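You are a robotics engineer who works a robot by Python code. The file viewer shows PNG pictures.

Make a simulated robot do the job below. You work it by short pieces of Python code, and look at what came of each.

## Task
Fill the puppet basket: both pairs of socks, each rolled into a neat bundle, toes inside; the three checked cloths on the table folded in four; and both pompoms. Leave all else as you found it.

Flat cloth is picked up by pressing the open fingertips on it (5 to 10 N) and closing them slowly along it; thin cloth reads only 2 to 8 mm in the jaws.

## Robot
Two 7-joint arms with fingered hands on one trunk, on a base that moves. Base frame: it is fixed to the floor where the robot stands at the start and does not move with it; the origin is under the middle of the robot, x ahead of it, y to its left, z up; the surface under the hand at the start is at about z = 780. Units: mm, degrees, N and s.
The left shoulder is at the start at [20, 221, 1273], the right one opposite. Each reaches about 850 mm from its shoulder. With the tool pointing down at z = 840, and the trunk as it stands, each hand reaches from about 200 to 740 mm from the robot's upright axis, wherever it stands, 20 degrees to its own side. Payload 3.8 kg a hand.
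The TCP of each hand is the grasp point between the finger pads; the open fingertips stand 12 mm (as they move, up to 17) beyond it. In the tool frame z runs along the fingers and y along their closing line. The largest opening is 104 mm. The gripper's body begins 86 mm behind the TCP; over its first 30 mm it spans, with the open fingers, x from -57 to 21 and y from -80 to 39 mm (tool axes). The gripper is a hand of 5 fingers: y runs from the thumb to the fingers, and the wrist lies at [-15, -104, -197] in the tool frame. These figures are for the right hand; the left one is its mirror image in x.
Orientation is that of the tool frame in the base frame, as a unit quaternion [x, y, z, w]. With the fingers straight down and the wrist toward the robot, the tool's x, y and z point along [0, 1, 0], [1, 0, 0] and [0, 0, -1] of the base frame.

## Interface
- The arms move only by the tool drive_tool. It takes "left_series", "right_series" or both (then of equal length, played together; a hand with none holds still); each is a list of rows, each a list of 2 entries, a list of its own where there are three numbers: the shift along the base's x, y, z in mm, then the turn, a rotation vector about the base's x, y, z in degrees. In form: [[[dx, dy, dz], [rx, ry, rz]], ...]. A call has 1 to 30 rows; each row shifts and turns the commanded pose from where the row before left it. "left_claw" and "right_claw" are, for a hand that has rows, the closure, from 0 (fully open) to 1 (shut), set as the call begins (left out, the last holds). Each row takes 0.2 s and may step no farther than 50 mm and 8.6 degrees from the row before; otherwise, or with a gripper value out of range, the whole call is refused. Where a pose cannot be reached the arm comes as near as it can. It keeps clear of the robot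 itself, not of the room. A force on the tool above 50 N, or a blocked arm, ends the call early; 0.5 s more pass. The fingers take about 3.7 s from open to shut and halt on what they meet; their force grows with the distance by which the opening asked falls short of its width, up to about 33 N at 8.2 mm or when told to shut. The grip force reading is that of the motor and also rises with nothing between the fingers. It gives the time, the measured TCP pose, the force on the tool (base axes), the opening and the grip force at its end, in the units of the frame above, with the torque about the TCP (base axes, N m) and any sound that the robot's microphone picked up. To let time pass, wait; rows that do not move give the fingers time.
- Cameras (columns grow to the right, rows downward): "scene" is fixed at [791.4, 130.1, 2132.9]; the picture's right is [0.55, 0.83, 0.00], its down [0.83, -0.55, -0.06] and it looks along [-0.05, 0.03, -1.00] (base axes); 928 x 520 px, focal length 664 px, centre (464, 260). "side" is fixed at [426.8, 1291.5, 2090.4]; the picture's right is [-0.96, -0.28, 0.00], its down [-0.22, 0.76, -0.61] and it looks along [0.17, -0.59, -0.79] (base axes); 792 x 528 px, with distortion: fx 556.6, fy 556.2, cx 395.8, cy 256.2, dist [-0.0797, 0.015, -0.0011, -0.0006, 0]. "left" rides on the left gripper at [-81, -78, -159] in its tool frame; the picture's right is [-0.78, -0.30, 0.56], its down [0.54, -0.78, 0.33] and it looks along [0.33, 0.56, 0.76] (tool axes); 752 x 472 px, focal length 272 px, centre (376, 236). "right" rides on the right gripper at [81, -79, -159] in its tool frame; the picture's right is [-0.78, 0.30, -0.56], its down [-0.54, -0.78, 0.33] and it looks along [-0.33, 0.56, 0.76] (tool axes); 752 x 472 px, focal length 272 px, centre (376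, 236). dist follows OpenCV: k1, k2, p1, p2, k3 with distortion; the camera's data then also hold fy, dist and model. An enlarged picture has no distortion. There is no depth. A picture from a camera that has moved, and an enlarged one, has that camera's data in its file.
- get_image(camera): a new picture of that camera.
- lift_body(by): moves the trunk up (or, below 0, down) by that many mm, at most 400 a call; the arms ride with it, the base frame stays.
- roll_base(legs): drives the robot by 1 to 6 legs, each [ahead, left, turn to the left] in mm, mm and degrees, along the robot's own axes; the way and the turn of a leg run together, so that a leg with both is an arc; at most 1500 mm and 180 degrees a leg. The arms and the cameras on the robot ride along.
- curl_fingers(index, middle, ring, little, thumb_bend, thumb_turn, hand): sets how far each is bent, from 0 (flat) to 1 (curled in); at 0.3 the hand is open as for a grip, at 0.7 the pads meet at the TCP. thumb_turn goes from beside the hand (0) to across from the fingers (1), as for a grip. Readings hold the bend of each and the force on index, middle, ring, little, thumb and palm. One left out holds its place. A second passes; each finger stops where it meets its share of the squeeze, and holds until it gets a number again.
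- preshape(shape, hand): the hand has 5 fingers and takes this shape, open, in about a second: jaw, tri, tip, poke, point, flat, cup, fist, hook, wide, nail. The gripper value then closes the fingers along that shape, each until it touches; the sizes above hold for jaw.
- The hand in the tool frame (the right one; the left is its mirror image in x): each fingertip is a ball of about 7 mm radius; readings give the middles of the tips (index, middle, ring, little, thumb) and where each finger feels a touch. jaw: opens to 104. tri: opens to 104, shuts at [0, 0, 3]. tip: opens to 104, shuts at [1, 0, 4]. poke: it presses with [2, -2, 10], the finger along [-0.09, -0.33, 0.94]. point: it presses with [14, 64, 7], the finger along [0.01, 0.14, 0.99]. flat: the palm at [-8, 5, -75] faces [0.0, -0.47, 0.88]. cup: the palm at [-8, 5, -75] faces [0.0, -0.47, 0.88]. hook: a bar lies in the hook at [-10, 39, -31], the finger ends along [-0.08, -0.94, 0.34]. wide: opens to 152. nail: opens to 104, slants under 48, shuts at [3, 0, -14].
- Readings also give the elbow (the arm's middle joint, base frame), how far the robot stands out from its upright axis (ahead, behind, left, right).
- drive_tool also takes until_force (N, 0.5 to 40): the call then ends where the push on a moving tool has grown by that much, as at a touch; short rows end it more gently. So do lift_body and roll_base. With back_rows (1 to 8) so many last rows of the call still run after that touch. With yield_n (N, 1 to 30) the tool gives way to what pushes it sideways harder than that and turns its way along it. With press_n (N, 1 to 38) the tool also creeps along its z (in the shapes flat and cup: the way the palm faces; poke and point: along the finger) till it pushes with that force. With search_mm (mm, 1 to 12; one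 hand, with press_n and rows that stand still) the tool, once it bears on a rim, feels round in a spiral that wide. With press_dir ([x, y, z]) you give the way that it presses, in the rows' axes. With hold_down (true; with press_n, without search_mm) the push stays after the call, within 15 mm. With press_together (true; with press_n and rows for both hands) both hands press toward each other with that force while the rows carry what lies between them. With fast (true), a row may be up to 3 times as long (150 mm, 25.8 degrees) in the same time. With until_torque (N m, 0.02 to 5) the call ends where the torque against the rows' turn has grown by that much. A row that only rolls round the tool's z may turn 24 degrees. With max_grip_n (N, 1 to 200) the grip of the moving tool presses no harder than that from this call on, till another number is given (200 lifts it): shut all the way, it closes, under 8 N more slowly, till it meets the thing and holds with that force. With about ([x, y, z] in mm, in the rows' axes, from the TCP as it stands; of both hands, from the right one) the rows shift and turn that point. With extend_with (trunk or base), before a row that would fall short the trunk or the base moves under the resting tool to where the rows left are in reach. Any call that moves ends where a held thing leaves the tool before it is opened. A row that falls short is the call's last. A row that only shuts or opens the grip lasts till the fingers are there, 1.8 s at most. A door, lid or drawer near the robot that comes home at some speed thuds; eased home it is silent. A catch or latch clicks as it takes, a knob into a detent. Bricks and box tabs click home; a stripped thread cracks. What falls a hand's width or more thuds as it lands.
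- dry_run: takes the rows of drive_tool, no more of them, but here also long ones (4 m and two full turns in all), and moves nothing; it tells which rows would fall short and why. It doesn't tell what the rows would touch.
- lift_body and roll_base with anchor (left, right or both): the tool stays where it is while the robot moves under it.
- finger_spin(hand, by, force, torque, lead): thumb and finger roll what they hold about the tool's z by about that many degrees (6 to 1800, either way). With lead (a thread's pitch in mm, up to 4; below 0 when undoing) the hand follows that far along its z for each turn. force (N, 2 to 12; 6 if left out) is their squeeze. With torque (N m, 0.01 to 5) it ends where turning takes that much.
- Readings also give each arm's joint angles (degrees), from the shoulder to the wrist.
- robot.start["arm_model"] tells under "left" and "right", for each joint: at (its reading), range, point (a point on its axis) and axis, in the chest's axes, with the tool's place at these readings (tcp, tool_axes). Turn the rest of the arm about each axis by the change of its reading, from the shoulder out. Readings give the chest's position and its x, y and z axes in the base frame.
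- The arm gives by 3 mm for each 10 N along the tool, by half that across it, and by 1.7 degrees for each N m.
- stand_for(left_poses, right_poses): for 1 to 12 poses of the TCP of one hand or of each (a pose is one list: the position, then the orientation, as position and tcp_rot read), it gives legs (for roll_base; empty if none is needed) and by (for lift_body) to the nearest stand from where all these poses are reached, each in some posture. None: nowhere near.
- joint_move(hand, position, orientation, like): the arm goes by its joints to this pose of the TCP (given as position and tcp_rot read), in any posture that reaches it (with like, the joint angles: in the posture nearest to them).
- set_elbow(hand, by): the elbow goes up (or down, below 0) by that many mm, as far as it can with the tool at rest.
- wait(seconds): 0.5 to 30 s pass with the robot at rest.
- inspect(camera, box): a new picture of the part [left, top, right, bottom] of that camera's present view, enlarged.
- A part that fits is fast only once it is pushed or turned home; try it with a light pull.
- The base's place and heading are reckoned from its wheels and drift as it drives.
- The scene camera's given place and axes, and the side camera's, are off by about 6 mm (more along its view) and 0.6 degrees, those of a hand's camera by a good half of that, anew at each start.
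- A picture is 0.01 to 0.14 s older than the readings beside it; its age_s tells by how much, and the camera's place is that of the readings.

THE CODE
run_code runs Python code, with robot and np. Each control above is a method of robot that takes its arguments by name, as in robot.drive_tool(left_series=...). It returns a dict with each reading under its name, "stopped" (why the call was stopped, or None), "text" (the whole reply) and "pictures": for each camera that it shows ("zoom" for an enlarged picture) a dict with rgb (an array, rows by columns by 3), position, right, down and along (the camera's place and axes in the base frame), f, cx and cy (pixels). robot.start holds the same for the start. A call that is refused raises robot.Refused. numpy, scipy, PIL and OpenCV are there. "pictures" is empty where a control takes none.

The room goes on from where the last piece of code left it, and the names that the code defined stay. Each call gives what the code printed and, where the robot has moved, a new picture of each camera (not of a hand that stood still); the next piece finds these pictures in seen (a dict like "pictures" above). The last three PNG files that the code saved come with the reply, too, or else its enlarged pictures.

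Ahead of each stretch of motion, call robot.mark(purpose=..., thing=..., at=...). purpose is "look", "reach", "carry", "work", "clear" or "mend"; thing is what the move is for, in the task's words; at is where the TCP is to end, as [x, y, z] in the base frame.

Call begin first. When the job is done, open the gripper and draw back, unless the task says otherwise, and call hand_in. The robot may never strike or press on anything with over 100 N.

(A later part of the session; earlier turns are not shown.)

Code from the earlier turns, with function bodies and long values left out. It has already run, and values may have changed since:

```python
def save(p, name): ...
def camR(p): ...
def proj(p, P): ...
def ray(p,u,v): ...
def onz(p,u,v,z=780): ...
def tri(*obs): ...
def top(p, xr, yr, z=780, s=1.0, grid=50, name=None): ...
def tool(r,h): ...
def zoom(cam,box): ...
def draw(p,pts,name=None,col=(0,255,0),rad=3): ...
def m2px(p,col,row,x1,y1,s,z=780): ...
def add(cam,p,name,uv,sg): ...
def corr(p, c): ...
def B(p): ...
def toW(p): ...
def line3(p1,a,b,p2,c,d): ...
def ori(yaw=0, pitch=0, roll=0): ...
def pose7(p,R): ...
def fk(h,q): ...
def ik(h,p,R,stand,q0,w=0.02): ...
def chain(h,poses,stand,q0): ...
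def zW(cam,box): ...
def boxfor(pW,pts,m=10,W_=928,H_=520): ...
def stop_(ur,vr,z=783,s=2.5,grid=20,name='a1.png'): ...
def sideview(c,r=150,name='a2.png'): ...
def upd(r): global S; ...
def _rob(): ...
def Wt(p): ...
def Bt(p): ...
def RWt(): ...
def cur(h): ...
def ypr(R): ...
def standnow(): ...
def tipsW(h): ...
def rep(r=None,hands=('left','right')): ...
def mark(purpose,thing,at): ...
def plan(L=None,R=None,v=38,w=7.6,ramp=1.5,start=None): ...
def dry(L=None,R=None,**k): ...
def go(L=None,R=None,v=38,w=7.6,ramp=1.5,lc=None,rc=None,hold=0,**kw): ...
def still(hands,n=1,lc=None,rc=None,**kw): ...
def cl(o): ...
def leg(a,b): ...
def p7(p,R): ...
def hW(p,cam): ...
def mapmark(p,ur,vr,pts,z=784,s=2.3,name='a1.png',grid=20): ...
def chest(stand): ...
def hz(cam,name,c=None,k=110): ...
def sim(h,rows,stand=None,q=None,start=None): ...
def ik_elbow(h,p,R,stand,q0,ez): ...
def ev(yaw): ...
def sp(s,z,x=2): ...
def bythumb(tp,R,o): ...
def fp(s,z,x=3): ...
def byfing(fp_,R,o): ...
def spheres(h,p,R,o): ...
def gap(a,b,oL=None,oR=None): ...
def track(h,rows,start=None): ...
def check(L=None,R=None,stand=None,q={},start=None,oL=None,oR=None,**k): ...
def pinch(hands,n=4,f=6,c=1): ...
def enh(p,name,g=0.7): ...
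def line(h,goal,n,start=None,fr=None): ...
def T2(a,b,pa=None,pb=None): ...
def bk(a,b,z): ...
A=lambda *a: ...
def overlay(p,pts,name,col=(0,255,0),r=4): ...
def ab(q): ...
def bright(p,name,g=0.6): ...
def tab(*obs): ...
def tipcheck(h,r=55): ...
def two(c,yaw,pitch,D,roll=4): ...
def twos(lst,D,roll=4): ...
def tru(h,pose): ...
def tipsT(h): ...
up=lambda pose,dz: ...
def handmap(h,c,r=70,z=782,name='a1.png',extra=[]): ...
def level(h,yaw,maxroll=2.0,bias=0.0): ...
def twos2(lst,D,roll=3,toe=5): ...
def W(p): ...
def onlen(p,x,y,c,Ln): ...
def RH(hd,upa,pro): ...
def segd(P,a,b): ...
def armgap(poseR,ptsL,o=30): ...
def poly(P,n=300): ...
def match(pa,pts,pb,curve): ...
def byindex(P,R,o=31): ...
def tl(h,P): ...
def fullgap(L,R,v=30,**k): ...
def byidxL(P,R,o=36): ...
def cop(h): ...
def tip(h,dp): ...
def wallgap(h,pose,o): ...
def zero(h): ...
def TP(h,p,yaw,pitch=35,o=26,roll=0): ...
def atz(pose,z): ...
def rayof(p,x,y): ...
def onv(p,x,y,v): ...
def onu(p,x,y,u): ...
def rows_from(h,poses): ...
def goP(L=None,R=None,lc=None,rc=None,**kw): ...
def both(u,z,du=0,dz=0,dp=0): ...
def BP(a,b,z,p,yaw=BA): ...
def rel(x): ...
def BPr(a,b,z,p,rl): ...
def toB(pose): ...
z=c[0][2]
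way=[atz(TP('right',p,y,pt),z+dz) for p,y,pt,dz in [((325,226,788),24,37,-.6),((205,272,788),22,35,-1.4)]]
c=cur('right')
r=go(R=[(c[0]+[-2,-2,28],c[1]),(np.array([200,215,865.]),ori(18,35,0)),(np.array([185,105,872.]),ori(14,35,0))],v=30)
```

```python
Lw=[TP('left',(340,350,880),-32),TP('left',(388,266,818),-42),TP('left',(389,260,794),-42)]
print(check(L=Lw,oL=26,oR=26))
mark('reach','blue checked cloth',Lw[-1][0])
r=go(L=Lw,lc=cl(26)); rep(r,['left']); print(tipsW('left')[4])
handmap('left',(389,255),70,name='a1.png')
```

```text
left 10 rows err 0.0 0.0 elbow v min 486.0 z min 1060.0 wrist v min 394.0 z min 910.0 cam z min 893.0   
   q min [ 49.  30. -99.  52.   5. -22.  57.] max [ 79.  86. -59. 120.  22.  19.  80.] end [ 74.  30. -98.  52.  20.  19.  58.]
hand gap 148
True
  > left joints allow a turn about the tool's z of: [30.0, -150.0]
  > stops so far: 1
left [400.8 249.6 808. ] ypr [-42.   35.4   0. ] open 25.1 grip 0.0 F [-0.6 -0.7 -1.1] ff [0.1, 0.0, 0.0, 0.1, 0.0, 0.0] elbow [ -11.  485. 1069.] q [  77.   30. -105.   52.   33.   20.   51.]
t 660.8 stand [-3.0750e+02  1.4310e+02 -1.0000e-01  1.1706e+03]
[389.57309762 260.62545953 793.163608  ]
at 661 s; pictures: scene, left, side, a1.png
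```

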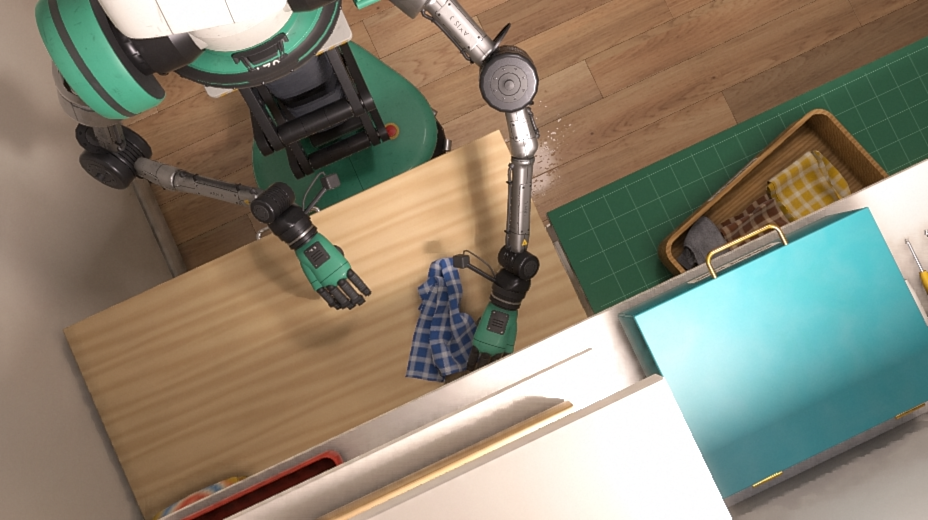

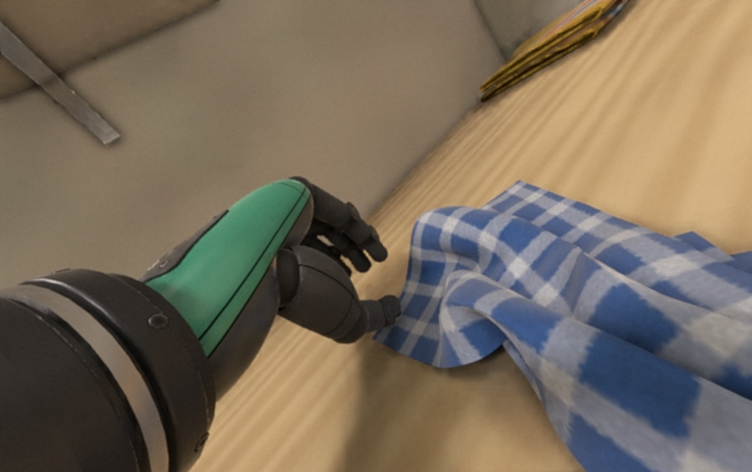

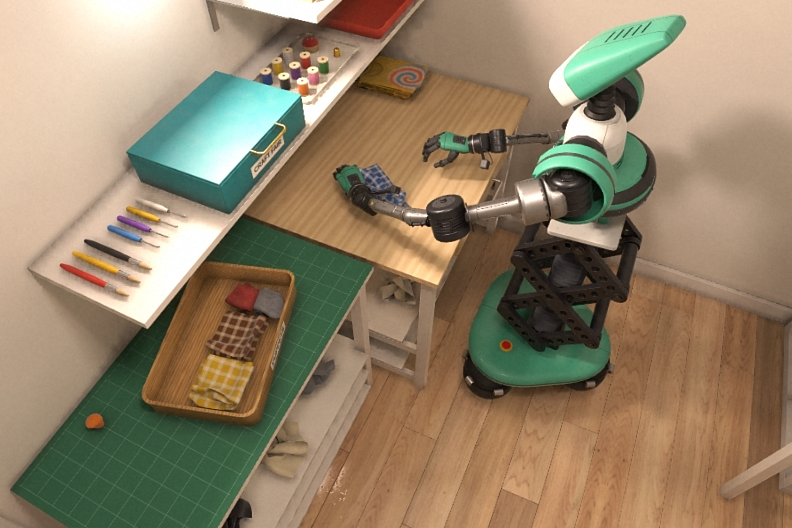

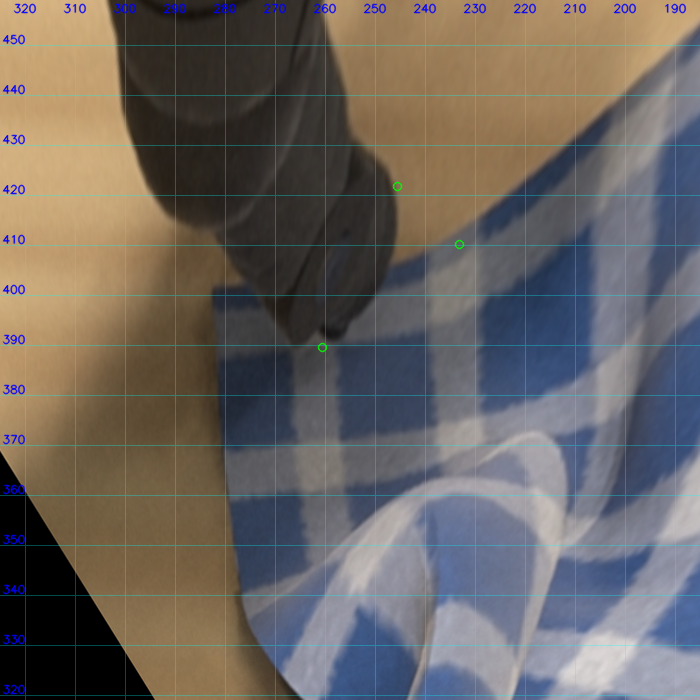

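```python
c=cur('left')
r=go(L=[(c[0]+[-4,1,-4],c[1])],v=6)
r=still(['left'],4,press_n=4,press_dir=[0,0,-1]); rep(r,['left']); print(tipsW('left')[4])
z=cur('left')[0][2]
way=[atz(TP('left',p,y),z) for p,y in [((388,310,788),-36),((372,385,788),-26)]]
mark('work','blue checked cloth',way[-1][0])
r=go(L=way,v=18,press_n=4,press_dir=[0,0,-1]); rep(r,['left']); print(tipsW('left')[4])
stop_((150,430),(100,440),z=785,s=2.8,grid=20,name='a1.png')
pr=hz('right','a2.png',c=(230,210),k=130)
```

```text
> left joints allow a turn about the tool's z of: [20.0, -20.0]
  > stops so far: 1
left [396.6 250.6 798.7] ypr [-42.   35.4   0. ] open 24.3 grip 0.0 F [-1.5 -0.3  3.4] ff [0.0, 0.0, 0.0, 0.0, 0.1, 0.1] elbow [ -13.  484. 1063.] q [  76.   29. -104.   51.   33.   20.   49.]
t 663.2 stand [-3.0750e+02  1.4310e+02 -1.0000e-01  1.1705e+03]
[386.4792048  259.14596604 785.73941929]
  > left joints allow a turn about the tool's z of: [50.0, 0.0]
  > stops so far: 1
left [386.1 376.5 800.4] ypr [-26.3  34.8  -0.2] open 27.7 grip 0.1 F [-0.2 -2.2  4.8] ff [0.0, 0.0, 0.0, 0.0, 0.3, 0.0] elbow [ -70.  555. 1048.] q [ 64.  46. -84.  65.  38.   9.  37.]
t 665.6 stand [-3.0740e+02  1.4310e+02 -1.0000e-01  1.1705e+03]
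[372.3809156  384.69111265 787.15856207]
at 666 s; pictures: scene, left, side, a1.png, a2.png
```

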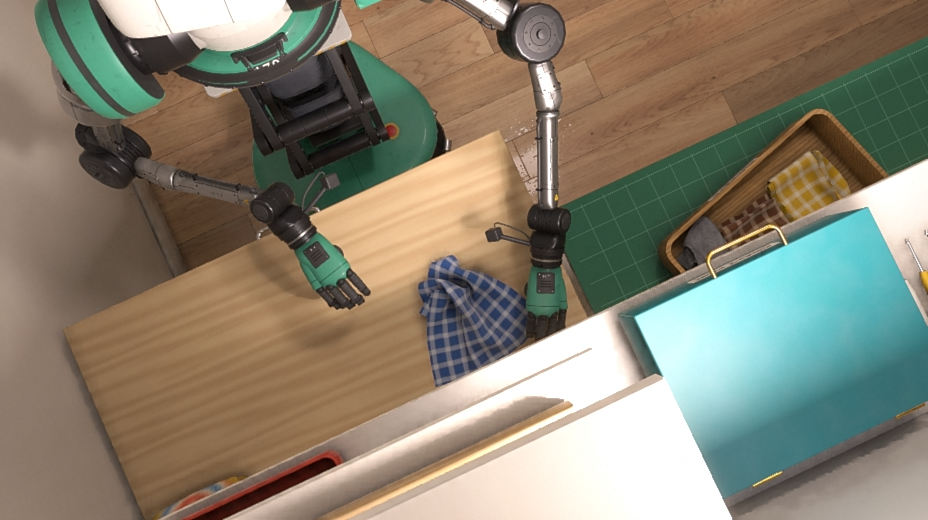

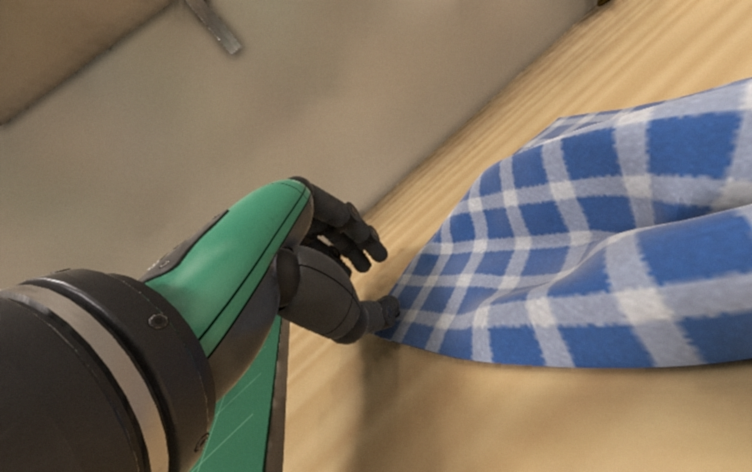

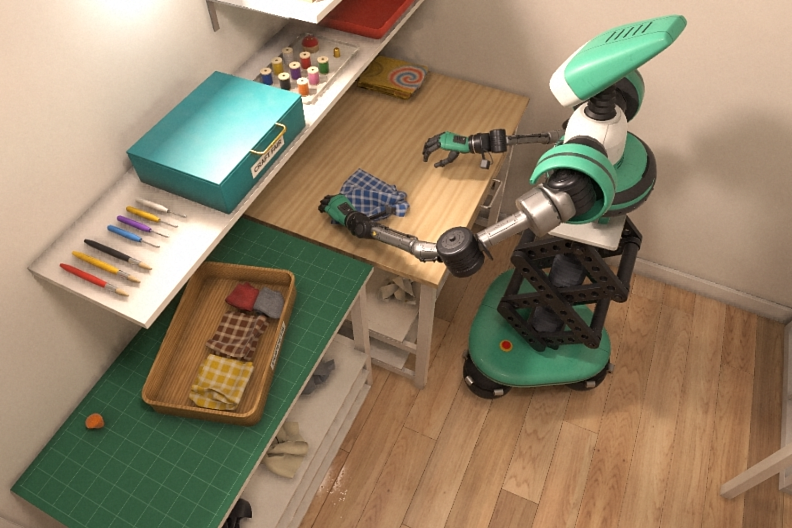

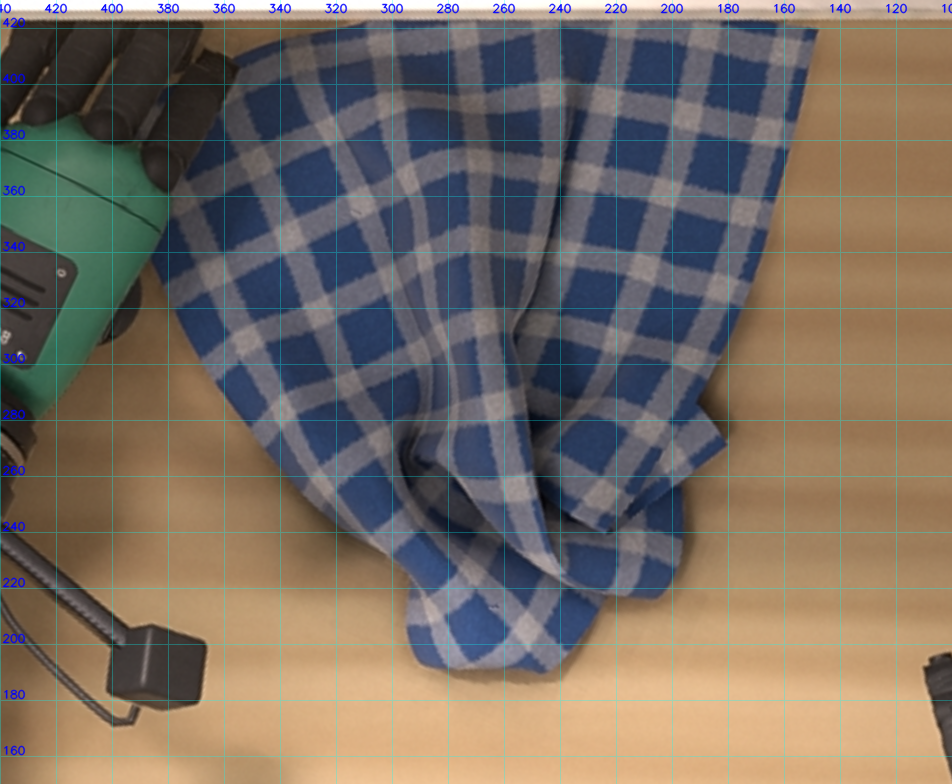

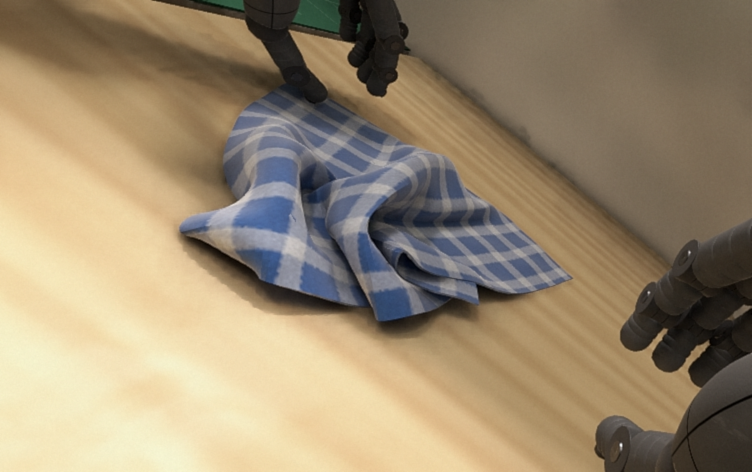

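```python
ps=sideview((215,275,790),55,name='a1.png')
pr=hz('right','a2.png',c=(160,200),k=50)
stop_((170,270),(220,330),z=790,s=7,grid=10,name='a3.png')
```

```text
at 666 s; pictures: a1.png, a2.png, a3.png
```

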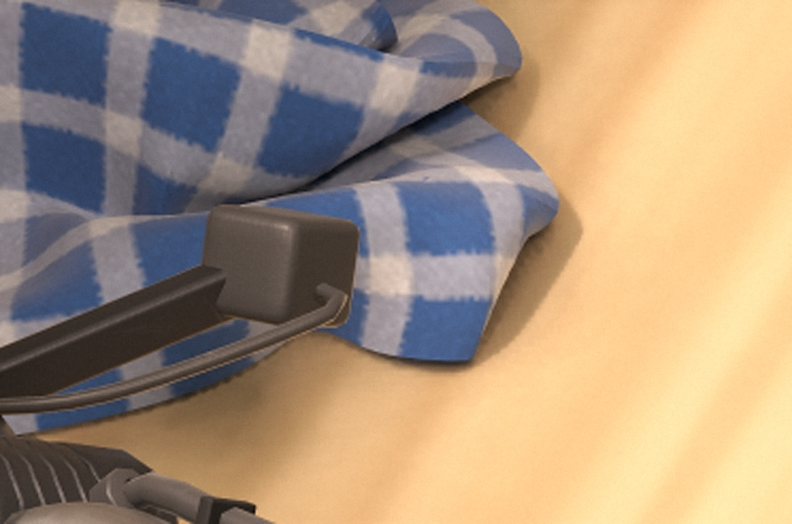

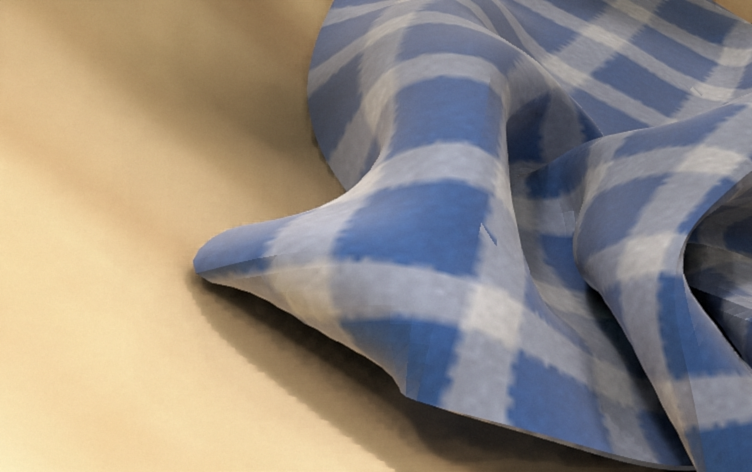

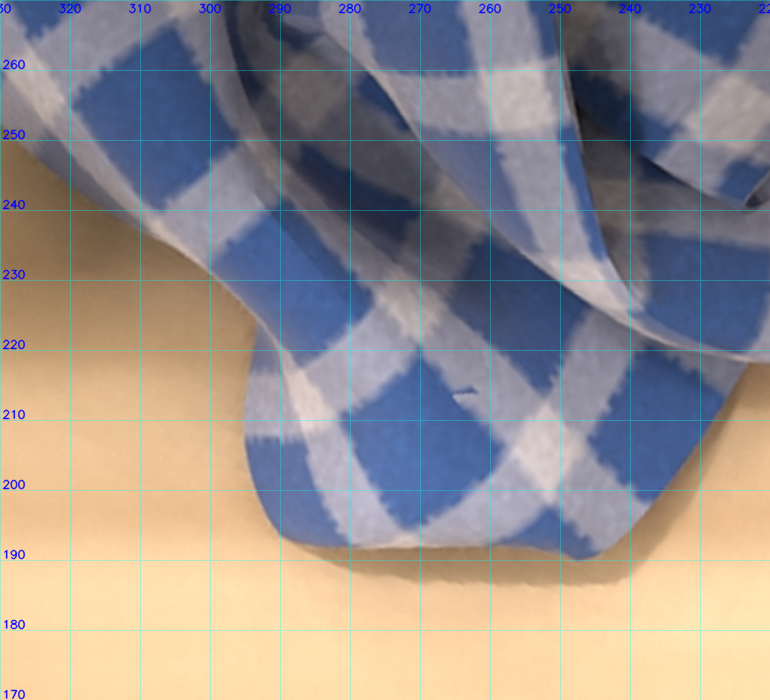

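```python
Rw=[TP('right',(185,215,848),14),TP('right',(203,264,818),14),TP('right',(204,269,796),14)]
print(check(R=Rw,oL=26,oR=26))
Ls=[TP('left',p,y) for p,y in [((335,420,788),-22),((255,432,788),-16),((190,420,788),-12),((140,405,788),-10)]]
Rs=[TP('right',p,y) for p,y in [((175,258,788),16),((150,230,788),18),((140,198,788),18),((135,177,788),16)]]
print([round(float(np.linalg.norm(a[0]-b[0]))) for a,b in zip(Ls,Rs)])
print(check(L=Ls,R=Rs,oL=26,oR=26,start={'right':Rw[-1]}))
```

```text
right 7 rows err 0.0 0.0 elbow v min -191.0 z min 886.0 wrist v min 54.0 z min 915.0 cam z min 898.0   
   q min [ 13.  -1. -53.  89. -43. -55.  48.] max [ 23.  27. -43. 123. -23. -48.  59.] end [ 23.  -1. -53.  89. -43. -48.  59.]
hand gap 58
True
[216, 216, 216, 218]
Traceback (most recent call last):
  File "code319", line 6, in <module>
    print(check(L=Ls,R=Rs,oL=26,oR=26,start={'right':Rw[-1]}))
          ~~~~~^^^^^^^^^^^^^^^^^^^^^^^^^^^^^^^^^^^^^^^^^^^^^^
  File "code44", line 23, in check
    rows=plan(L,R,start=start,**k); ok=True; n=len(next(iter(rows.values())))
  File "code11", line 33, in plan
    ways={h:[(start[h] if start else cur(h))]+[(np.array(p,float),r) for p,r in x] for h,x in(('left',L),('right',R)) if x}
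              ~~~~~^^^
KeyError: 'left'
at 666 s; pictures: none, as the robot has not moved
```

```python
Lt=[(335,412),(255,426),(190,414),(138,398)]
Rt=[(183,262),(158,235),(148,204),(148,184)]
print([round(float(np.hypot(a[0]-b[0],a[1]-b[1]))) for a,b in zip(Lt,Rt)])
Ls=[TP('left',(*p,788),y) for p,y in zip(Lt,(-22,-16,-12,-10))]
Rs=[TP('right',(*p,788),y) for p,y in zip(Rt,(18,22,22,18))]
print(check(L=Ls,R=Rs,oL=26,oR=26,start={'left':cur('left'),'right':Rw[-1]}))
mark('reach','blue checked cloth',Rw[-1][0])
r=go(R=Rw); r=still(['right'],5,press_n=4,press_dir=[0,0,-1]); rep(r); print(tipsT('right')[4],tipsW('left')[4])
pr=hz('right','a2.png',c=(340,300),k=90)
```

```text
[214, 214, 214, 214]
left 9 rows err 0.0 0.0 elbow v min 531.0 z min 944.0 wrist v min 445.0 z min 903.0 cam z min 887.0   
   q min [-24.  35. -80.  68.   3. -17.  28.] max [ 61.  54.   0. 123.  38.   7.  34.] end [-24.  35.   0. 123.   3. -17.  28.]
right 9 rows err 0.0 0.0 elbow v min -148.0 z min 883.0 wrist v min 116.0 z min 907.0 cam z min 890.0   
   q min [ 13.  -0. -55.  90. -43. -47.  55.] max [ 22.  18. -52. 110. -35. -43.  58.] end [ 13.  18. -52. 110. -38. -45.  57.]
hand gap 64
True
  > right joints allow a turn about the tool's z of: [20.0, -80.0]
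  > stops so far: 1
left [385.8 377.6 800.6] ypr [-26.1  34.8  -0.1] open 25.8 grip 0.1 F [-0.7 -1.4  5.2] ff [0.0, 0.0, 0.0, 0.1, 0.7, 0.0] elbow [ -70.  556. 1048.] q [ 64.  46. -84.  65.  38.   9.  37.]
right [222.2 276.2 805.6] ypr [13.7 35.  -0. ] open 26.6 grip 0.0 F [-0.5  0.2  1.1] ff [0.1, 0.0, 0.1, 0.0, 0.0, 0.0] elbow [-158.  -53.  893.] q [ 25.   0. -55.  88. -43. -49.  62.]
t 668.9 stand [-3.0750e+02  1.4310e+02 -1.0000e-01  1.1705e+03]
[204.78900718 270.60408853 788.55913774] [371.70772064 384.14773078 786.15837818]
at 669 s; pictures: scene, right, side, a2.png
```

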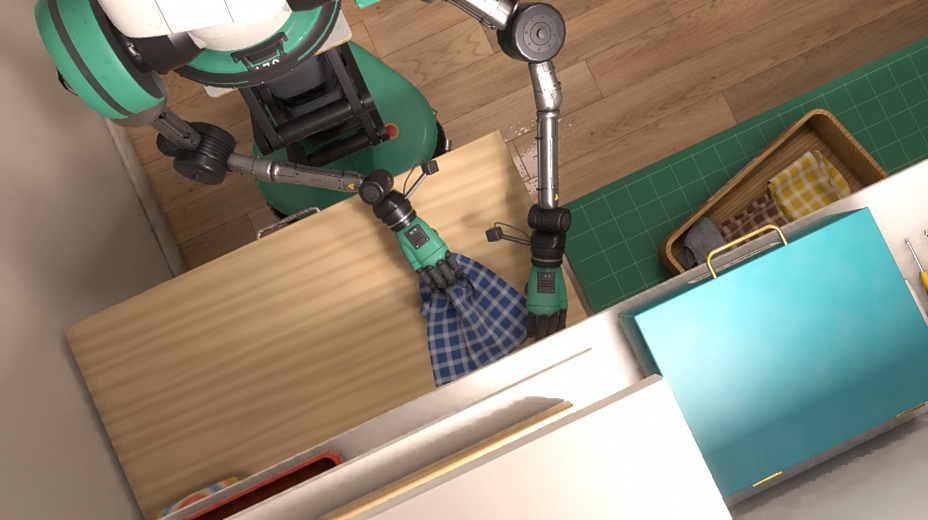

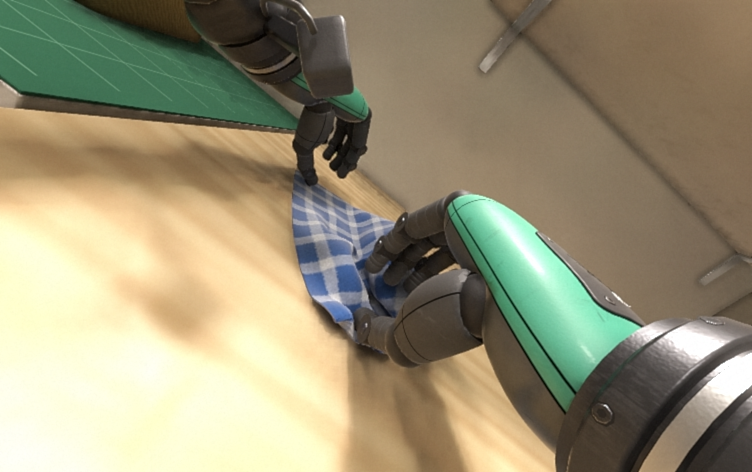

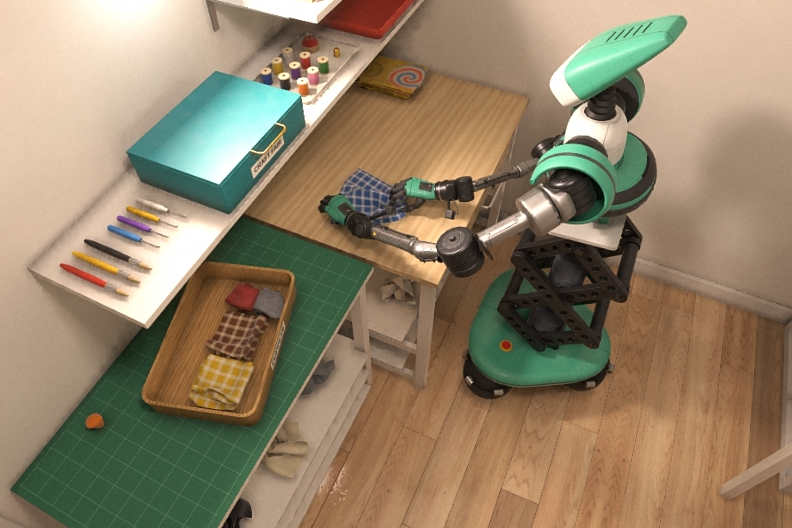

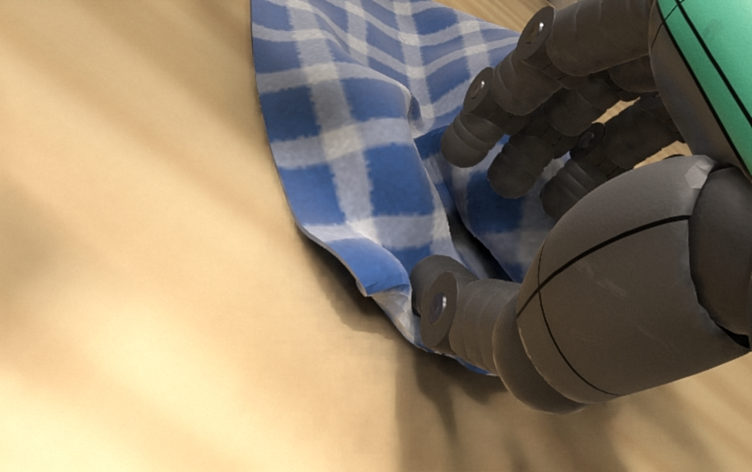

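```python
r=still(['left','right'],2,press_n=4,press_dir=[0,0,-1]); rep(r)
zl=cur('left')[0][2]; zr=cur('right')[0][2]
mark('work','blue checked cloth',Ls[-1][0])
r=go(L=[atz(p,zl) for p in Ls],R=[atz(p,zr) for p in Rs],v=16,w=5,press_n=4,press_dir=[0,0,-1]); rep(r)
print(tipsT('right')[4],tipsW('left')[4])
stop_((80,430),(60,460),z=784,s=2.4,grid=20,name='a1.png')
ps=sideview((240,280,790),190,name='a2.png')
pr=hz('right','a3.png',c=(340,300),k=90)
```

```text
> left joints allow a turn about the tool's z of: [50.0, 0.0]
  > right joints allow a turn about the tool's z of: [20.0, -80.0]
  > stops so far: 1
left [385.5 378.  800.8] ypr [-26.2  34.7  -0.1] open 25.8 grip 0.0 F [ 0.4 -1.7  3.3] ff [0.0, 0.1, 0.0, 0.0, 0.4, 0.1] elbow [ -71.  556. 1049.] q [ 64.  46. -84.  65.  38.   9.  37.]
right [221.9 275.9 805.3] ypr [13.7 35.1  0.1] open 26.2 grip 0.1 F [-0.3  0.7  3.5] ff [0.0, 0.0, 0.0, 0.0, 0.1, 0.1] elbow [-158.  -53.  893.] q [ 25.   0. -55.  88. -43. -49.  62.]
t 669.8 stand [-3.0740e+02  1.4310e+02 -1.0000e-01  1.1705e+03]
  > left joints allow a turn about the tool's z of: [40.0, -30.0]
  > right joints allow a turn about the tool's z of: [50.0, -100.0]
  > stops so far: 1
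left [153.3 396.  802.7] ypr [-10.2  35.2   0.4] open 27.7 grip 0.1 F [ 0.3 -0.8  4.5] ff [0.0, 0.0, 0.0, 0.0, 0.1, 0.0] elbow [-357.  524.  938.] q [-23.  32.   1. 122.   7. -18.  22.]
right [165.7 192.7 806.9] ypr [18.4 34.8  0.1] open 26.2 grip 0.0 F [-1.   1.8  4. ] ff [0.0, 0.0, 0.0, 0.1, 0.1, 0.1] elbow [-208. -152.  888.] q [ 14.  20. -53. 110. -36. -46.  57.]
t 673.8 stand [-3.0750e+02  1.4310e+02 -1.0000e-01  1.1705e+03]
[146.73436701 183.88123051 789.49854543] [137.66781604 399.37062836 788.5943332 ]
at 674 s; pictures: scene, right, left, side, a1.png, a2.png, a3.png
```

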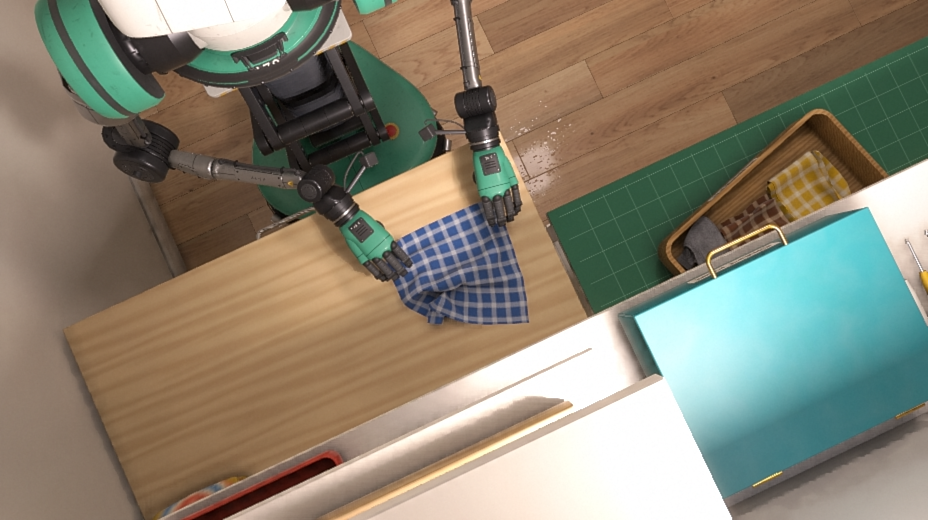

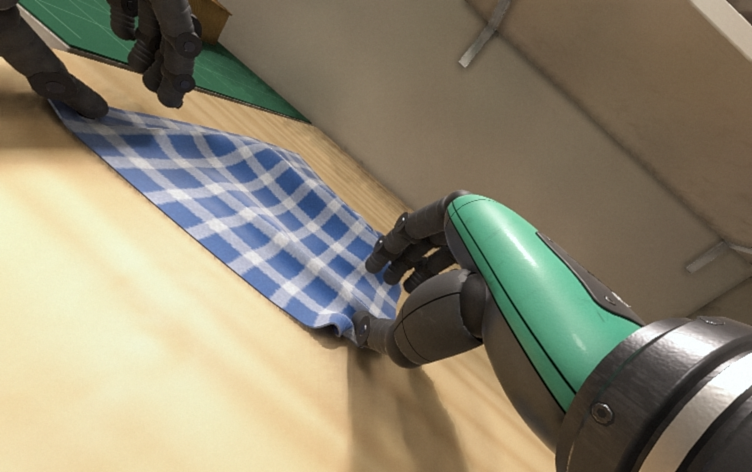

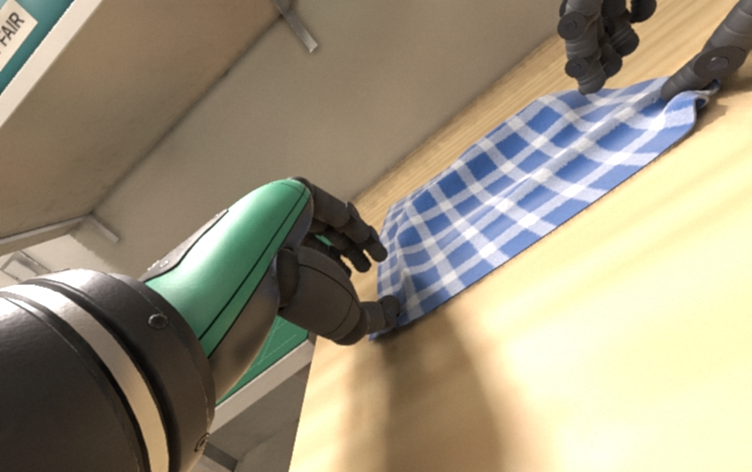

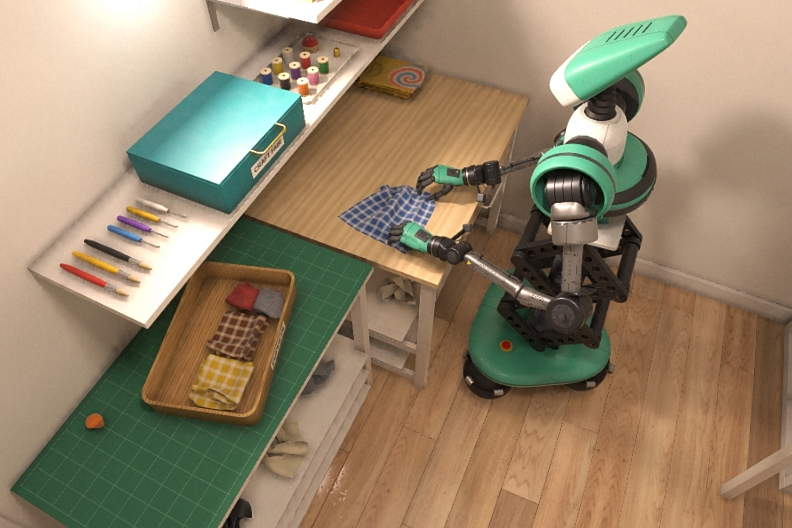

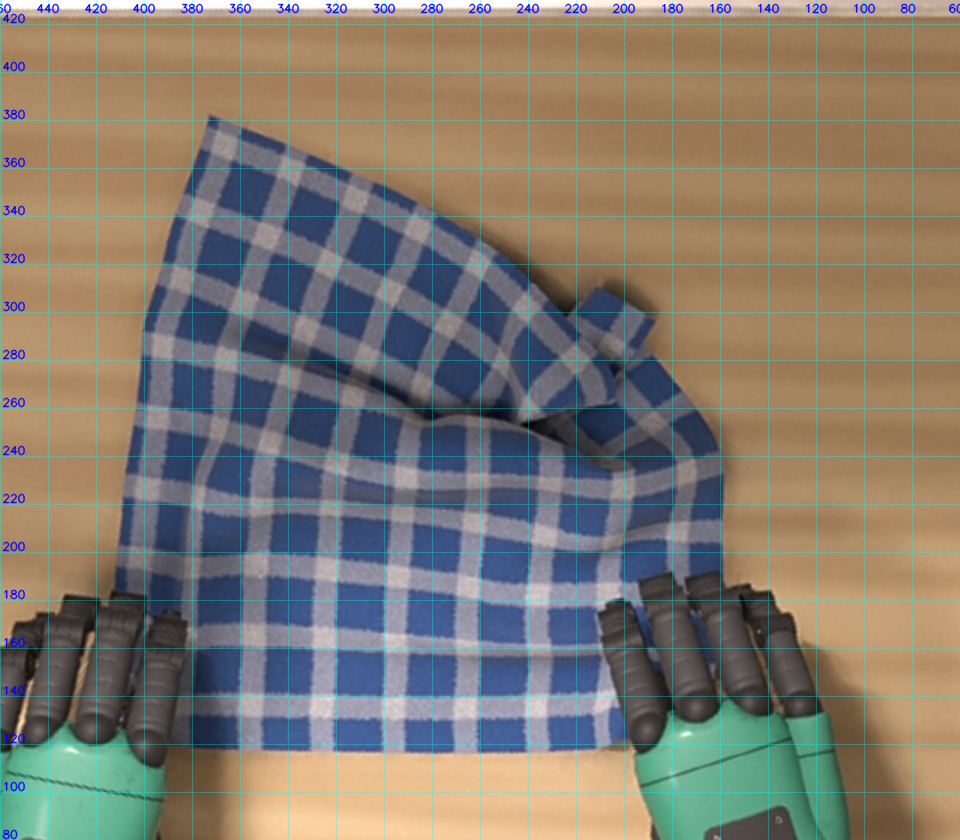

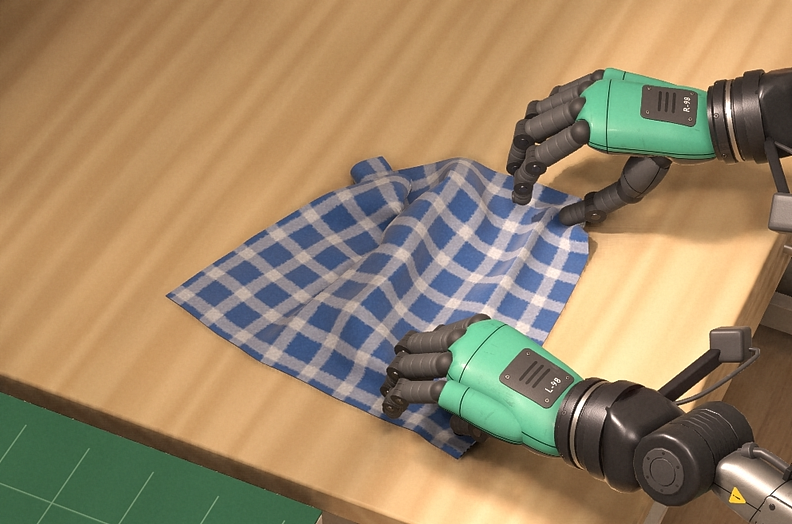

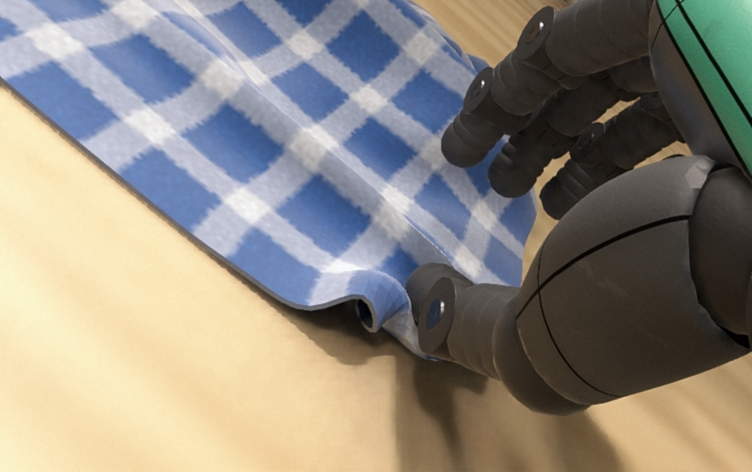

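```python
st=standnow()
mark('work','blue checked cloth',[30,396,803])
r=robot.roll_base(legs=[leg(st[:3],(-439,268,0))],anchor='both'); upd(r); rep(r)
print(tipsT('right')[4],tipsW('left')[4])
handmap('left',(140,390),60,name='a1.png'); handmap('right',(150,190),60,name='a2.png')
stop_((80,430),(60,460),z=784,s=2.4,grid=20,name='a3.png')
```

```text
> stops so far: 1
left [154.5 396.4 803.7] ypr [-10.   35.3   0.3] open 24.7 grip 0.0 F [-1.6 -2.4  5.1] ff [0.0, 0.1, 0.1, 0.0, 0.9, 0.1] elbow [-353.  542.  880.] q [  9.  11. -16. 101.  -5. -28.  17.]
right [167.3 193.  806.8] ypr [18.1 34.8 -0. ] open 25.5 grip 0.0 F [-1.1  0.   4.1] ff [0.0, 0.1, 0.1, 0.1, 0.0, 0.1] elbow [-274.  -85.  935.] q [ 30.  32. -46.  96. -13. -29.  55.]
t 678.2 stand [-4.3450e+02  2.7270e+02 -1.0000e-01  1.1709e+03]
[148.98028223 186.1215532  789.84780299] [139.30403098 399.19319513 788.9698617 ]
at 678 s; pictures: scene, left, side, a1.png, a2.png, a3.png
```

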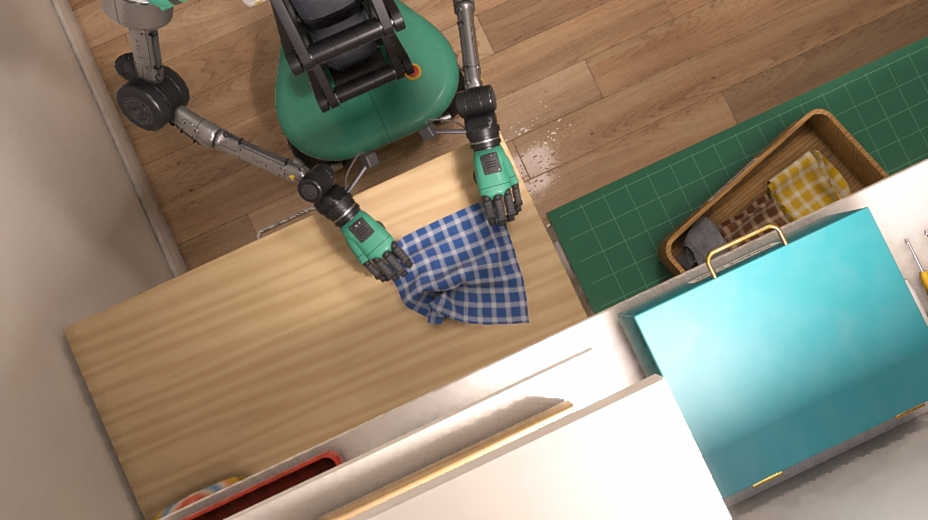

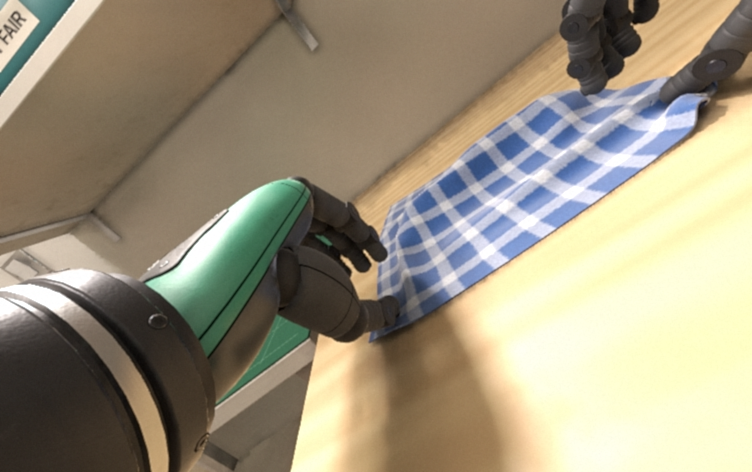

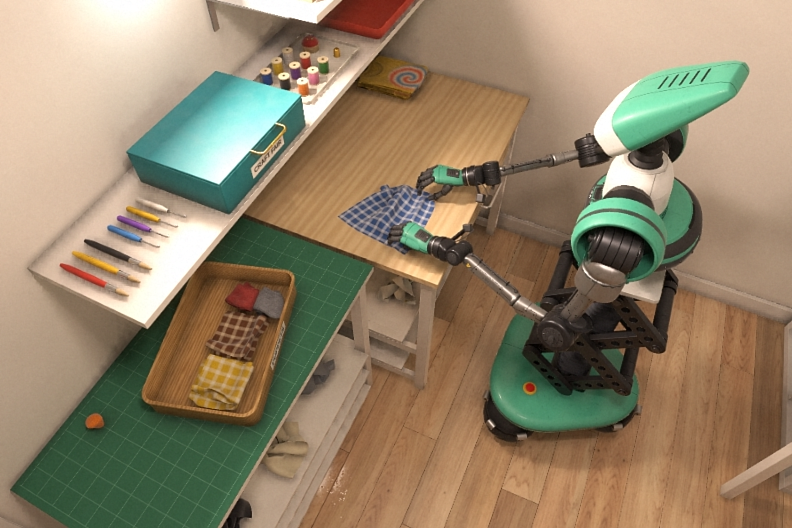

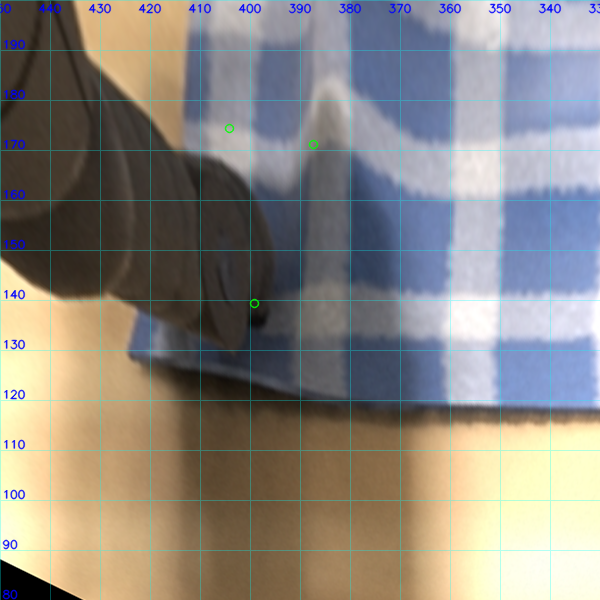

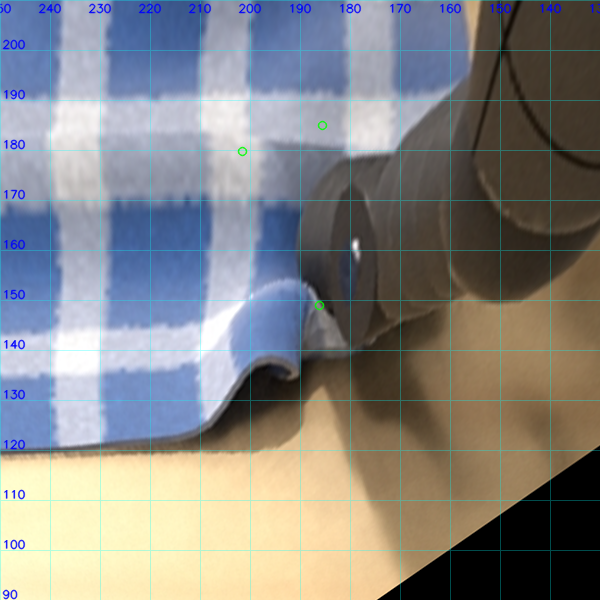

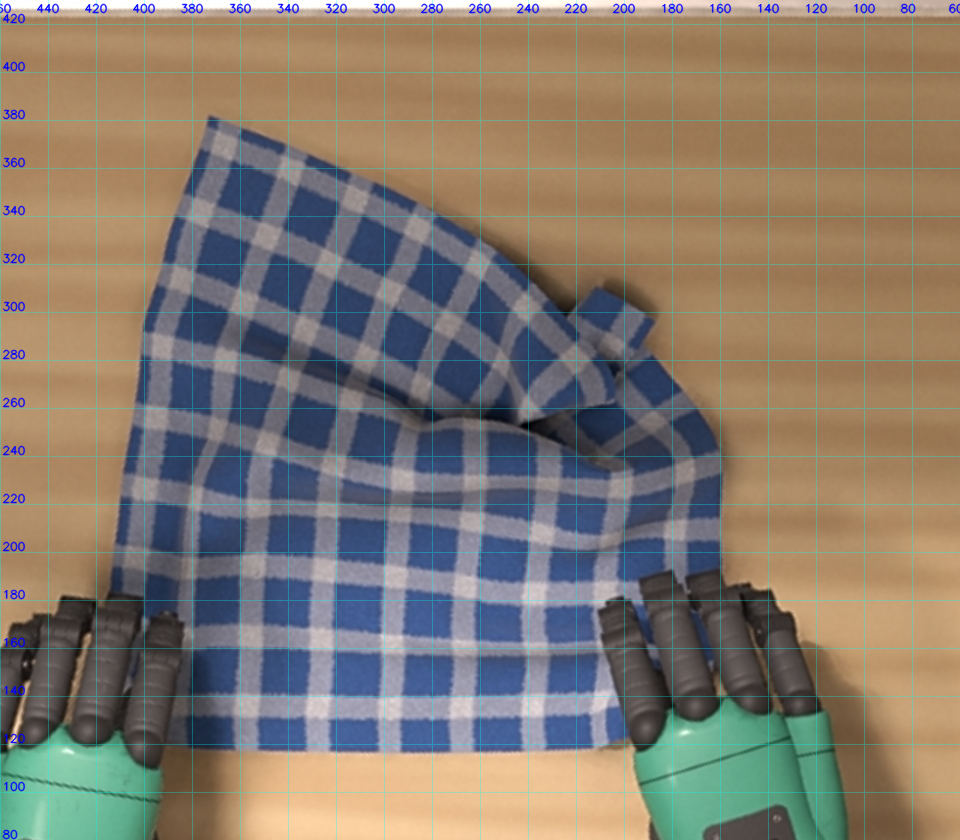

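```python
c=cur('left')
r=go(L=[(c[0]+[1,0,11],c[1]),(c[0]+[14,2,11],c[1]),(c[0]+[16,3,1],c[1])],v=12)
r=still(['left','right'],3,press_n=4,press_dir=[0,0,-1]); rep(r)
tL=tipsW('left')[4]; tR=tipsT('right')[4]; print(tL,tR)
cL=cur('left'); cR=cur('right')
dL=np.array([-139,0,0.]); dR=np.array([-138,1,0.])
r=go(L=[(cL[0]+dL,cL[1])],R=[(cR[0]+dR,cR[1])],v=18,press_n=4,press_dir=[0,0,-1]); rep(r)
print(tipsW('left')[4],tipsT('right')[4])
stop_((-50,300),(60,460),z=784,s=2.4,grid=20,name='a1.png')
pl=hz('left','a2.png',c=(400,330),k=90); pr=hz('right','a3.png',c=(340,335),k=80)
```

```text
> left joints allow a turn about the tool's z of: [40.0, -20.0]
  > right joints allow a turn about the tool's z of: [80.0, -320.0]
  > stops so far: 1
left [170.4 399.5 800.4] ypr [-10.   35.3   0.3] open 25.8 grip 0.2 F [-1.8 -0.5  3.9] ff [0.1, 0.0, 0.1, 0.0, 0.8, 0.0] elbow [-336.  547.  883.] q [ 12.  12. -17.  97.  -5. -27.  19.]
right [166.8 193.8 806.3] ypr [18.  34.9  0.1] open 25.5 grip 0.1 F [-1.1  0.1  3.2] ff [0.0, 0.0, 0.0, 0.1, 0.0, 0.1] elbow [-274.  -85.  935.] q [ 29.  32. -46.  96. -13. -29.  55.]
t 680.8 stand [-4.3450e+02  2.7270e+02 -1.0000e-01  1.1715e+03]
[157.04594927 402.05325832 788.44187453] [150.52994928 185.57198075 789.7542542 ]
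  > left joints allow a turn about the tool's z of: [70.0, -10.0]
  > right joints allow a turn about the tool's z of: [60.0, -90.0]
  > stops so far: 1
left [ 32.9 400.1 803.9] ypr [-10.   35.8   0.2] open 26.2 grip 0.0 F [ 1.2 -1.1  6.1] ff [0.1, 0.1, 0.0, 0.1, 2.9, 0.0] elbow [-474.  549.  891.] q [-16.  12. -14. 122. -13. -26.  19.]
right [ 30.2 195.1 805.7] ypr [18.  34.9 -0. ] open 26.2 grip 0.0 F [1.1 0.4 5.3] ff [0.0, 0.0, 0.0, 0.0, 0.0, 0.0] elbow [-384. -116.  926.] q [  4.  38. -39. 121. -28. -35.  59.]
t 683.2 stand [-4.3450e+02  2.7270e+02 -1.0000e-01  1.1713e+03]
[ 17.41756972 403.29846393 788.70741291] [ 13.95691335 186.88714212 789.13618818]
at 683 s; pictures: scene, right, left, side, a1.png, a2.png, a3.png
```

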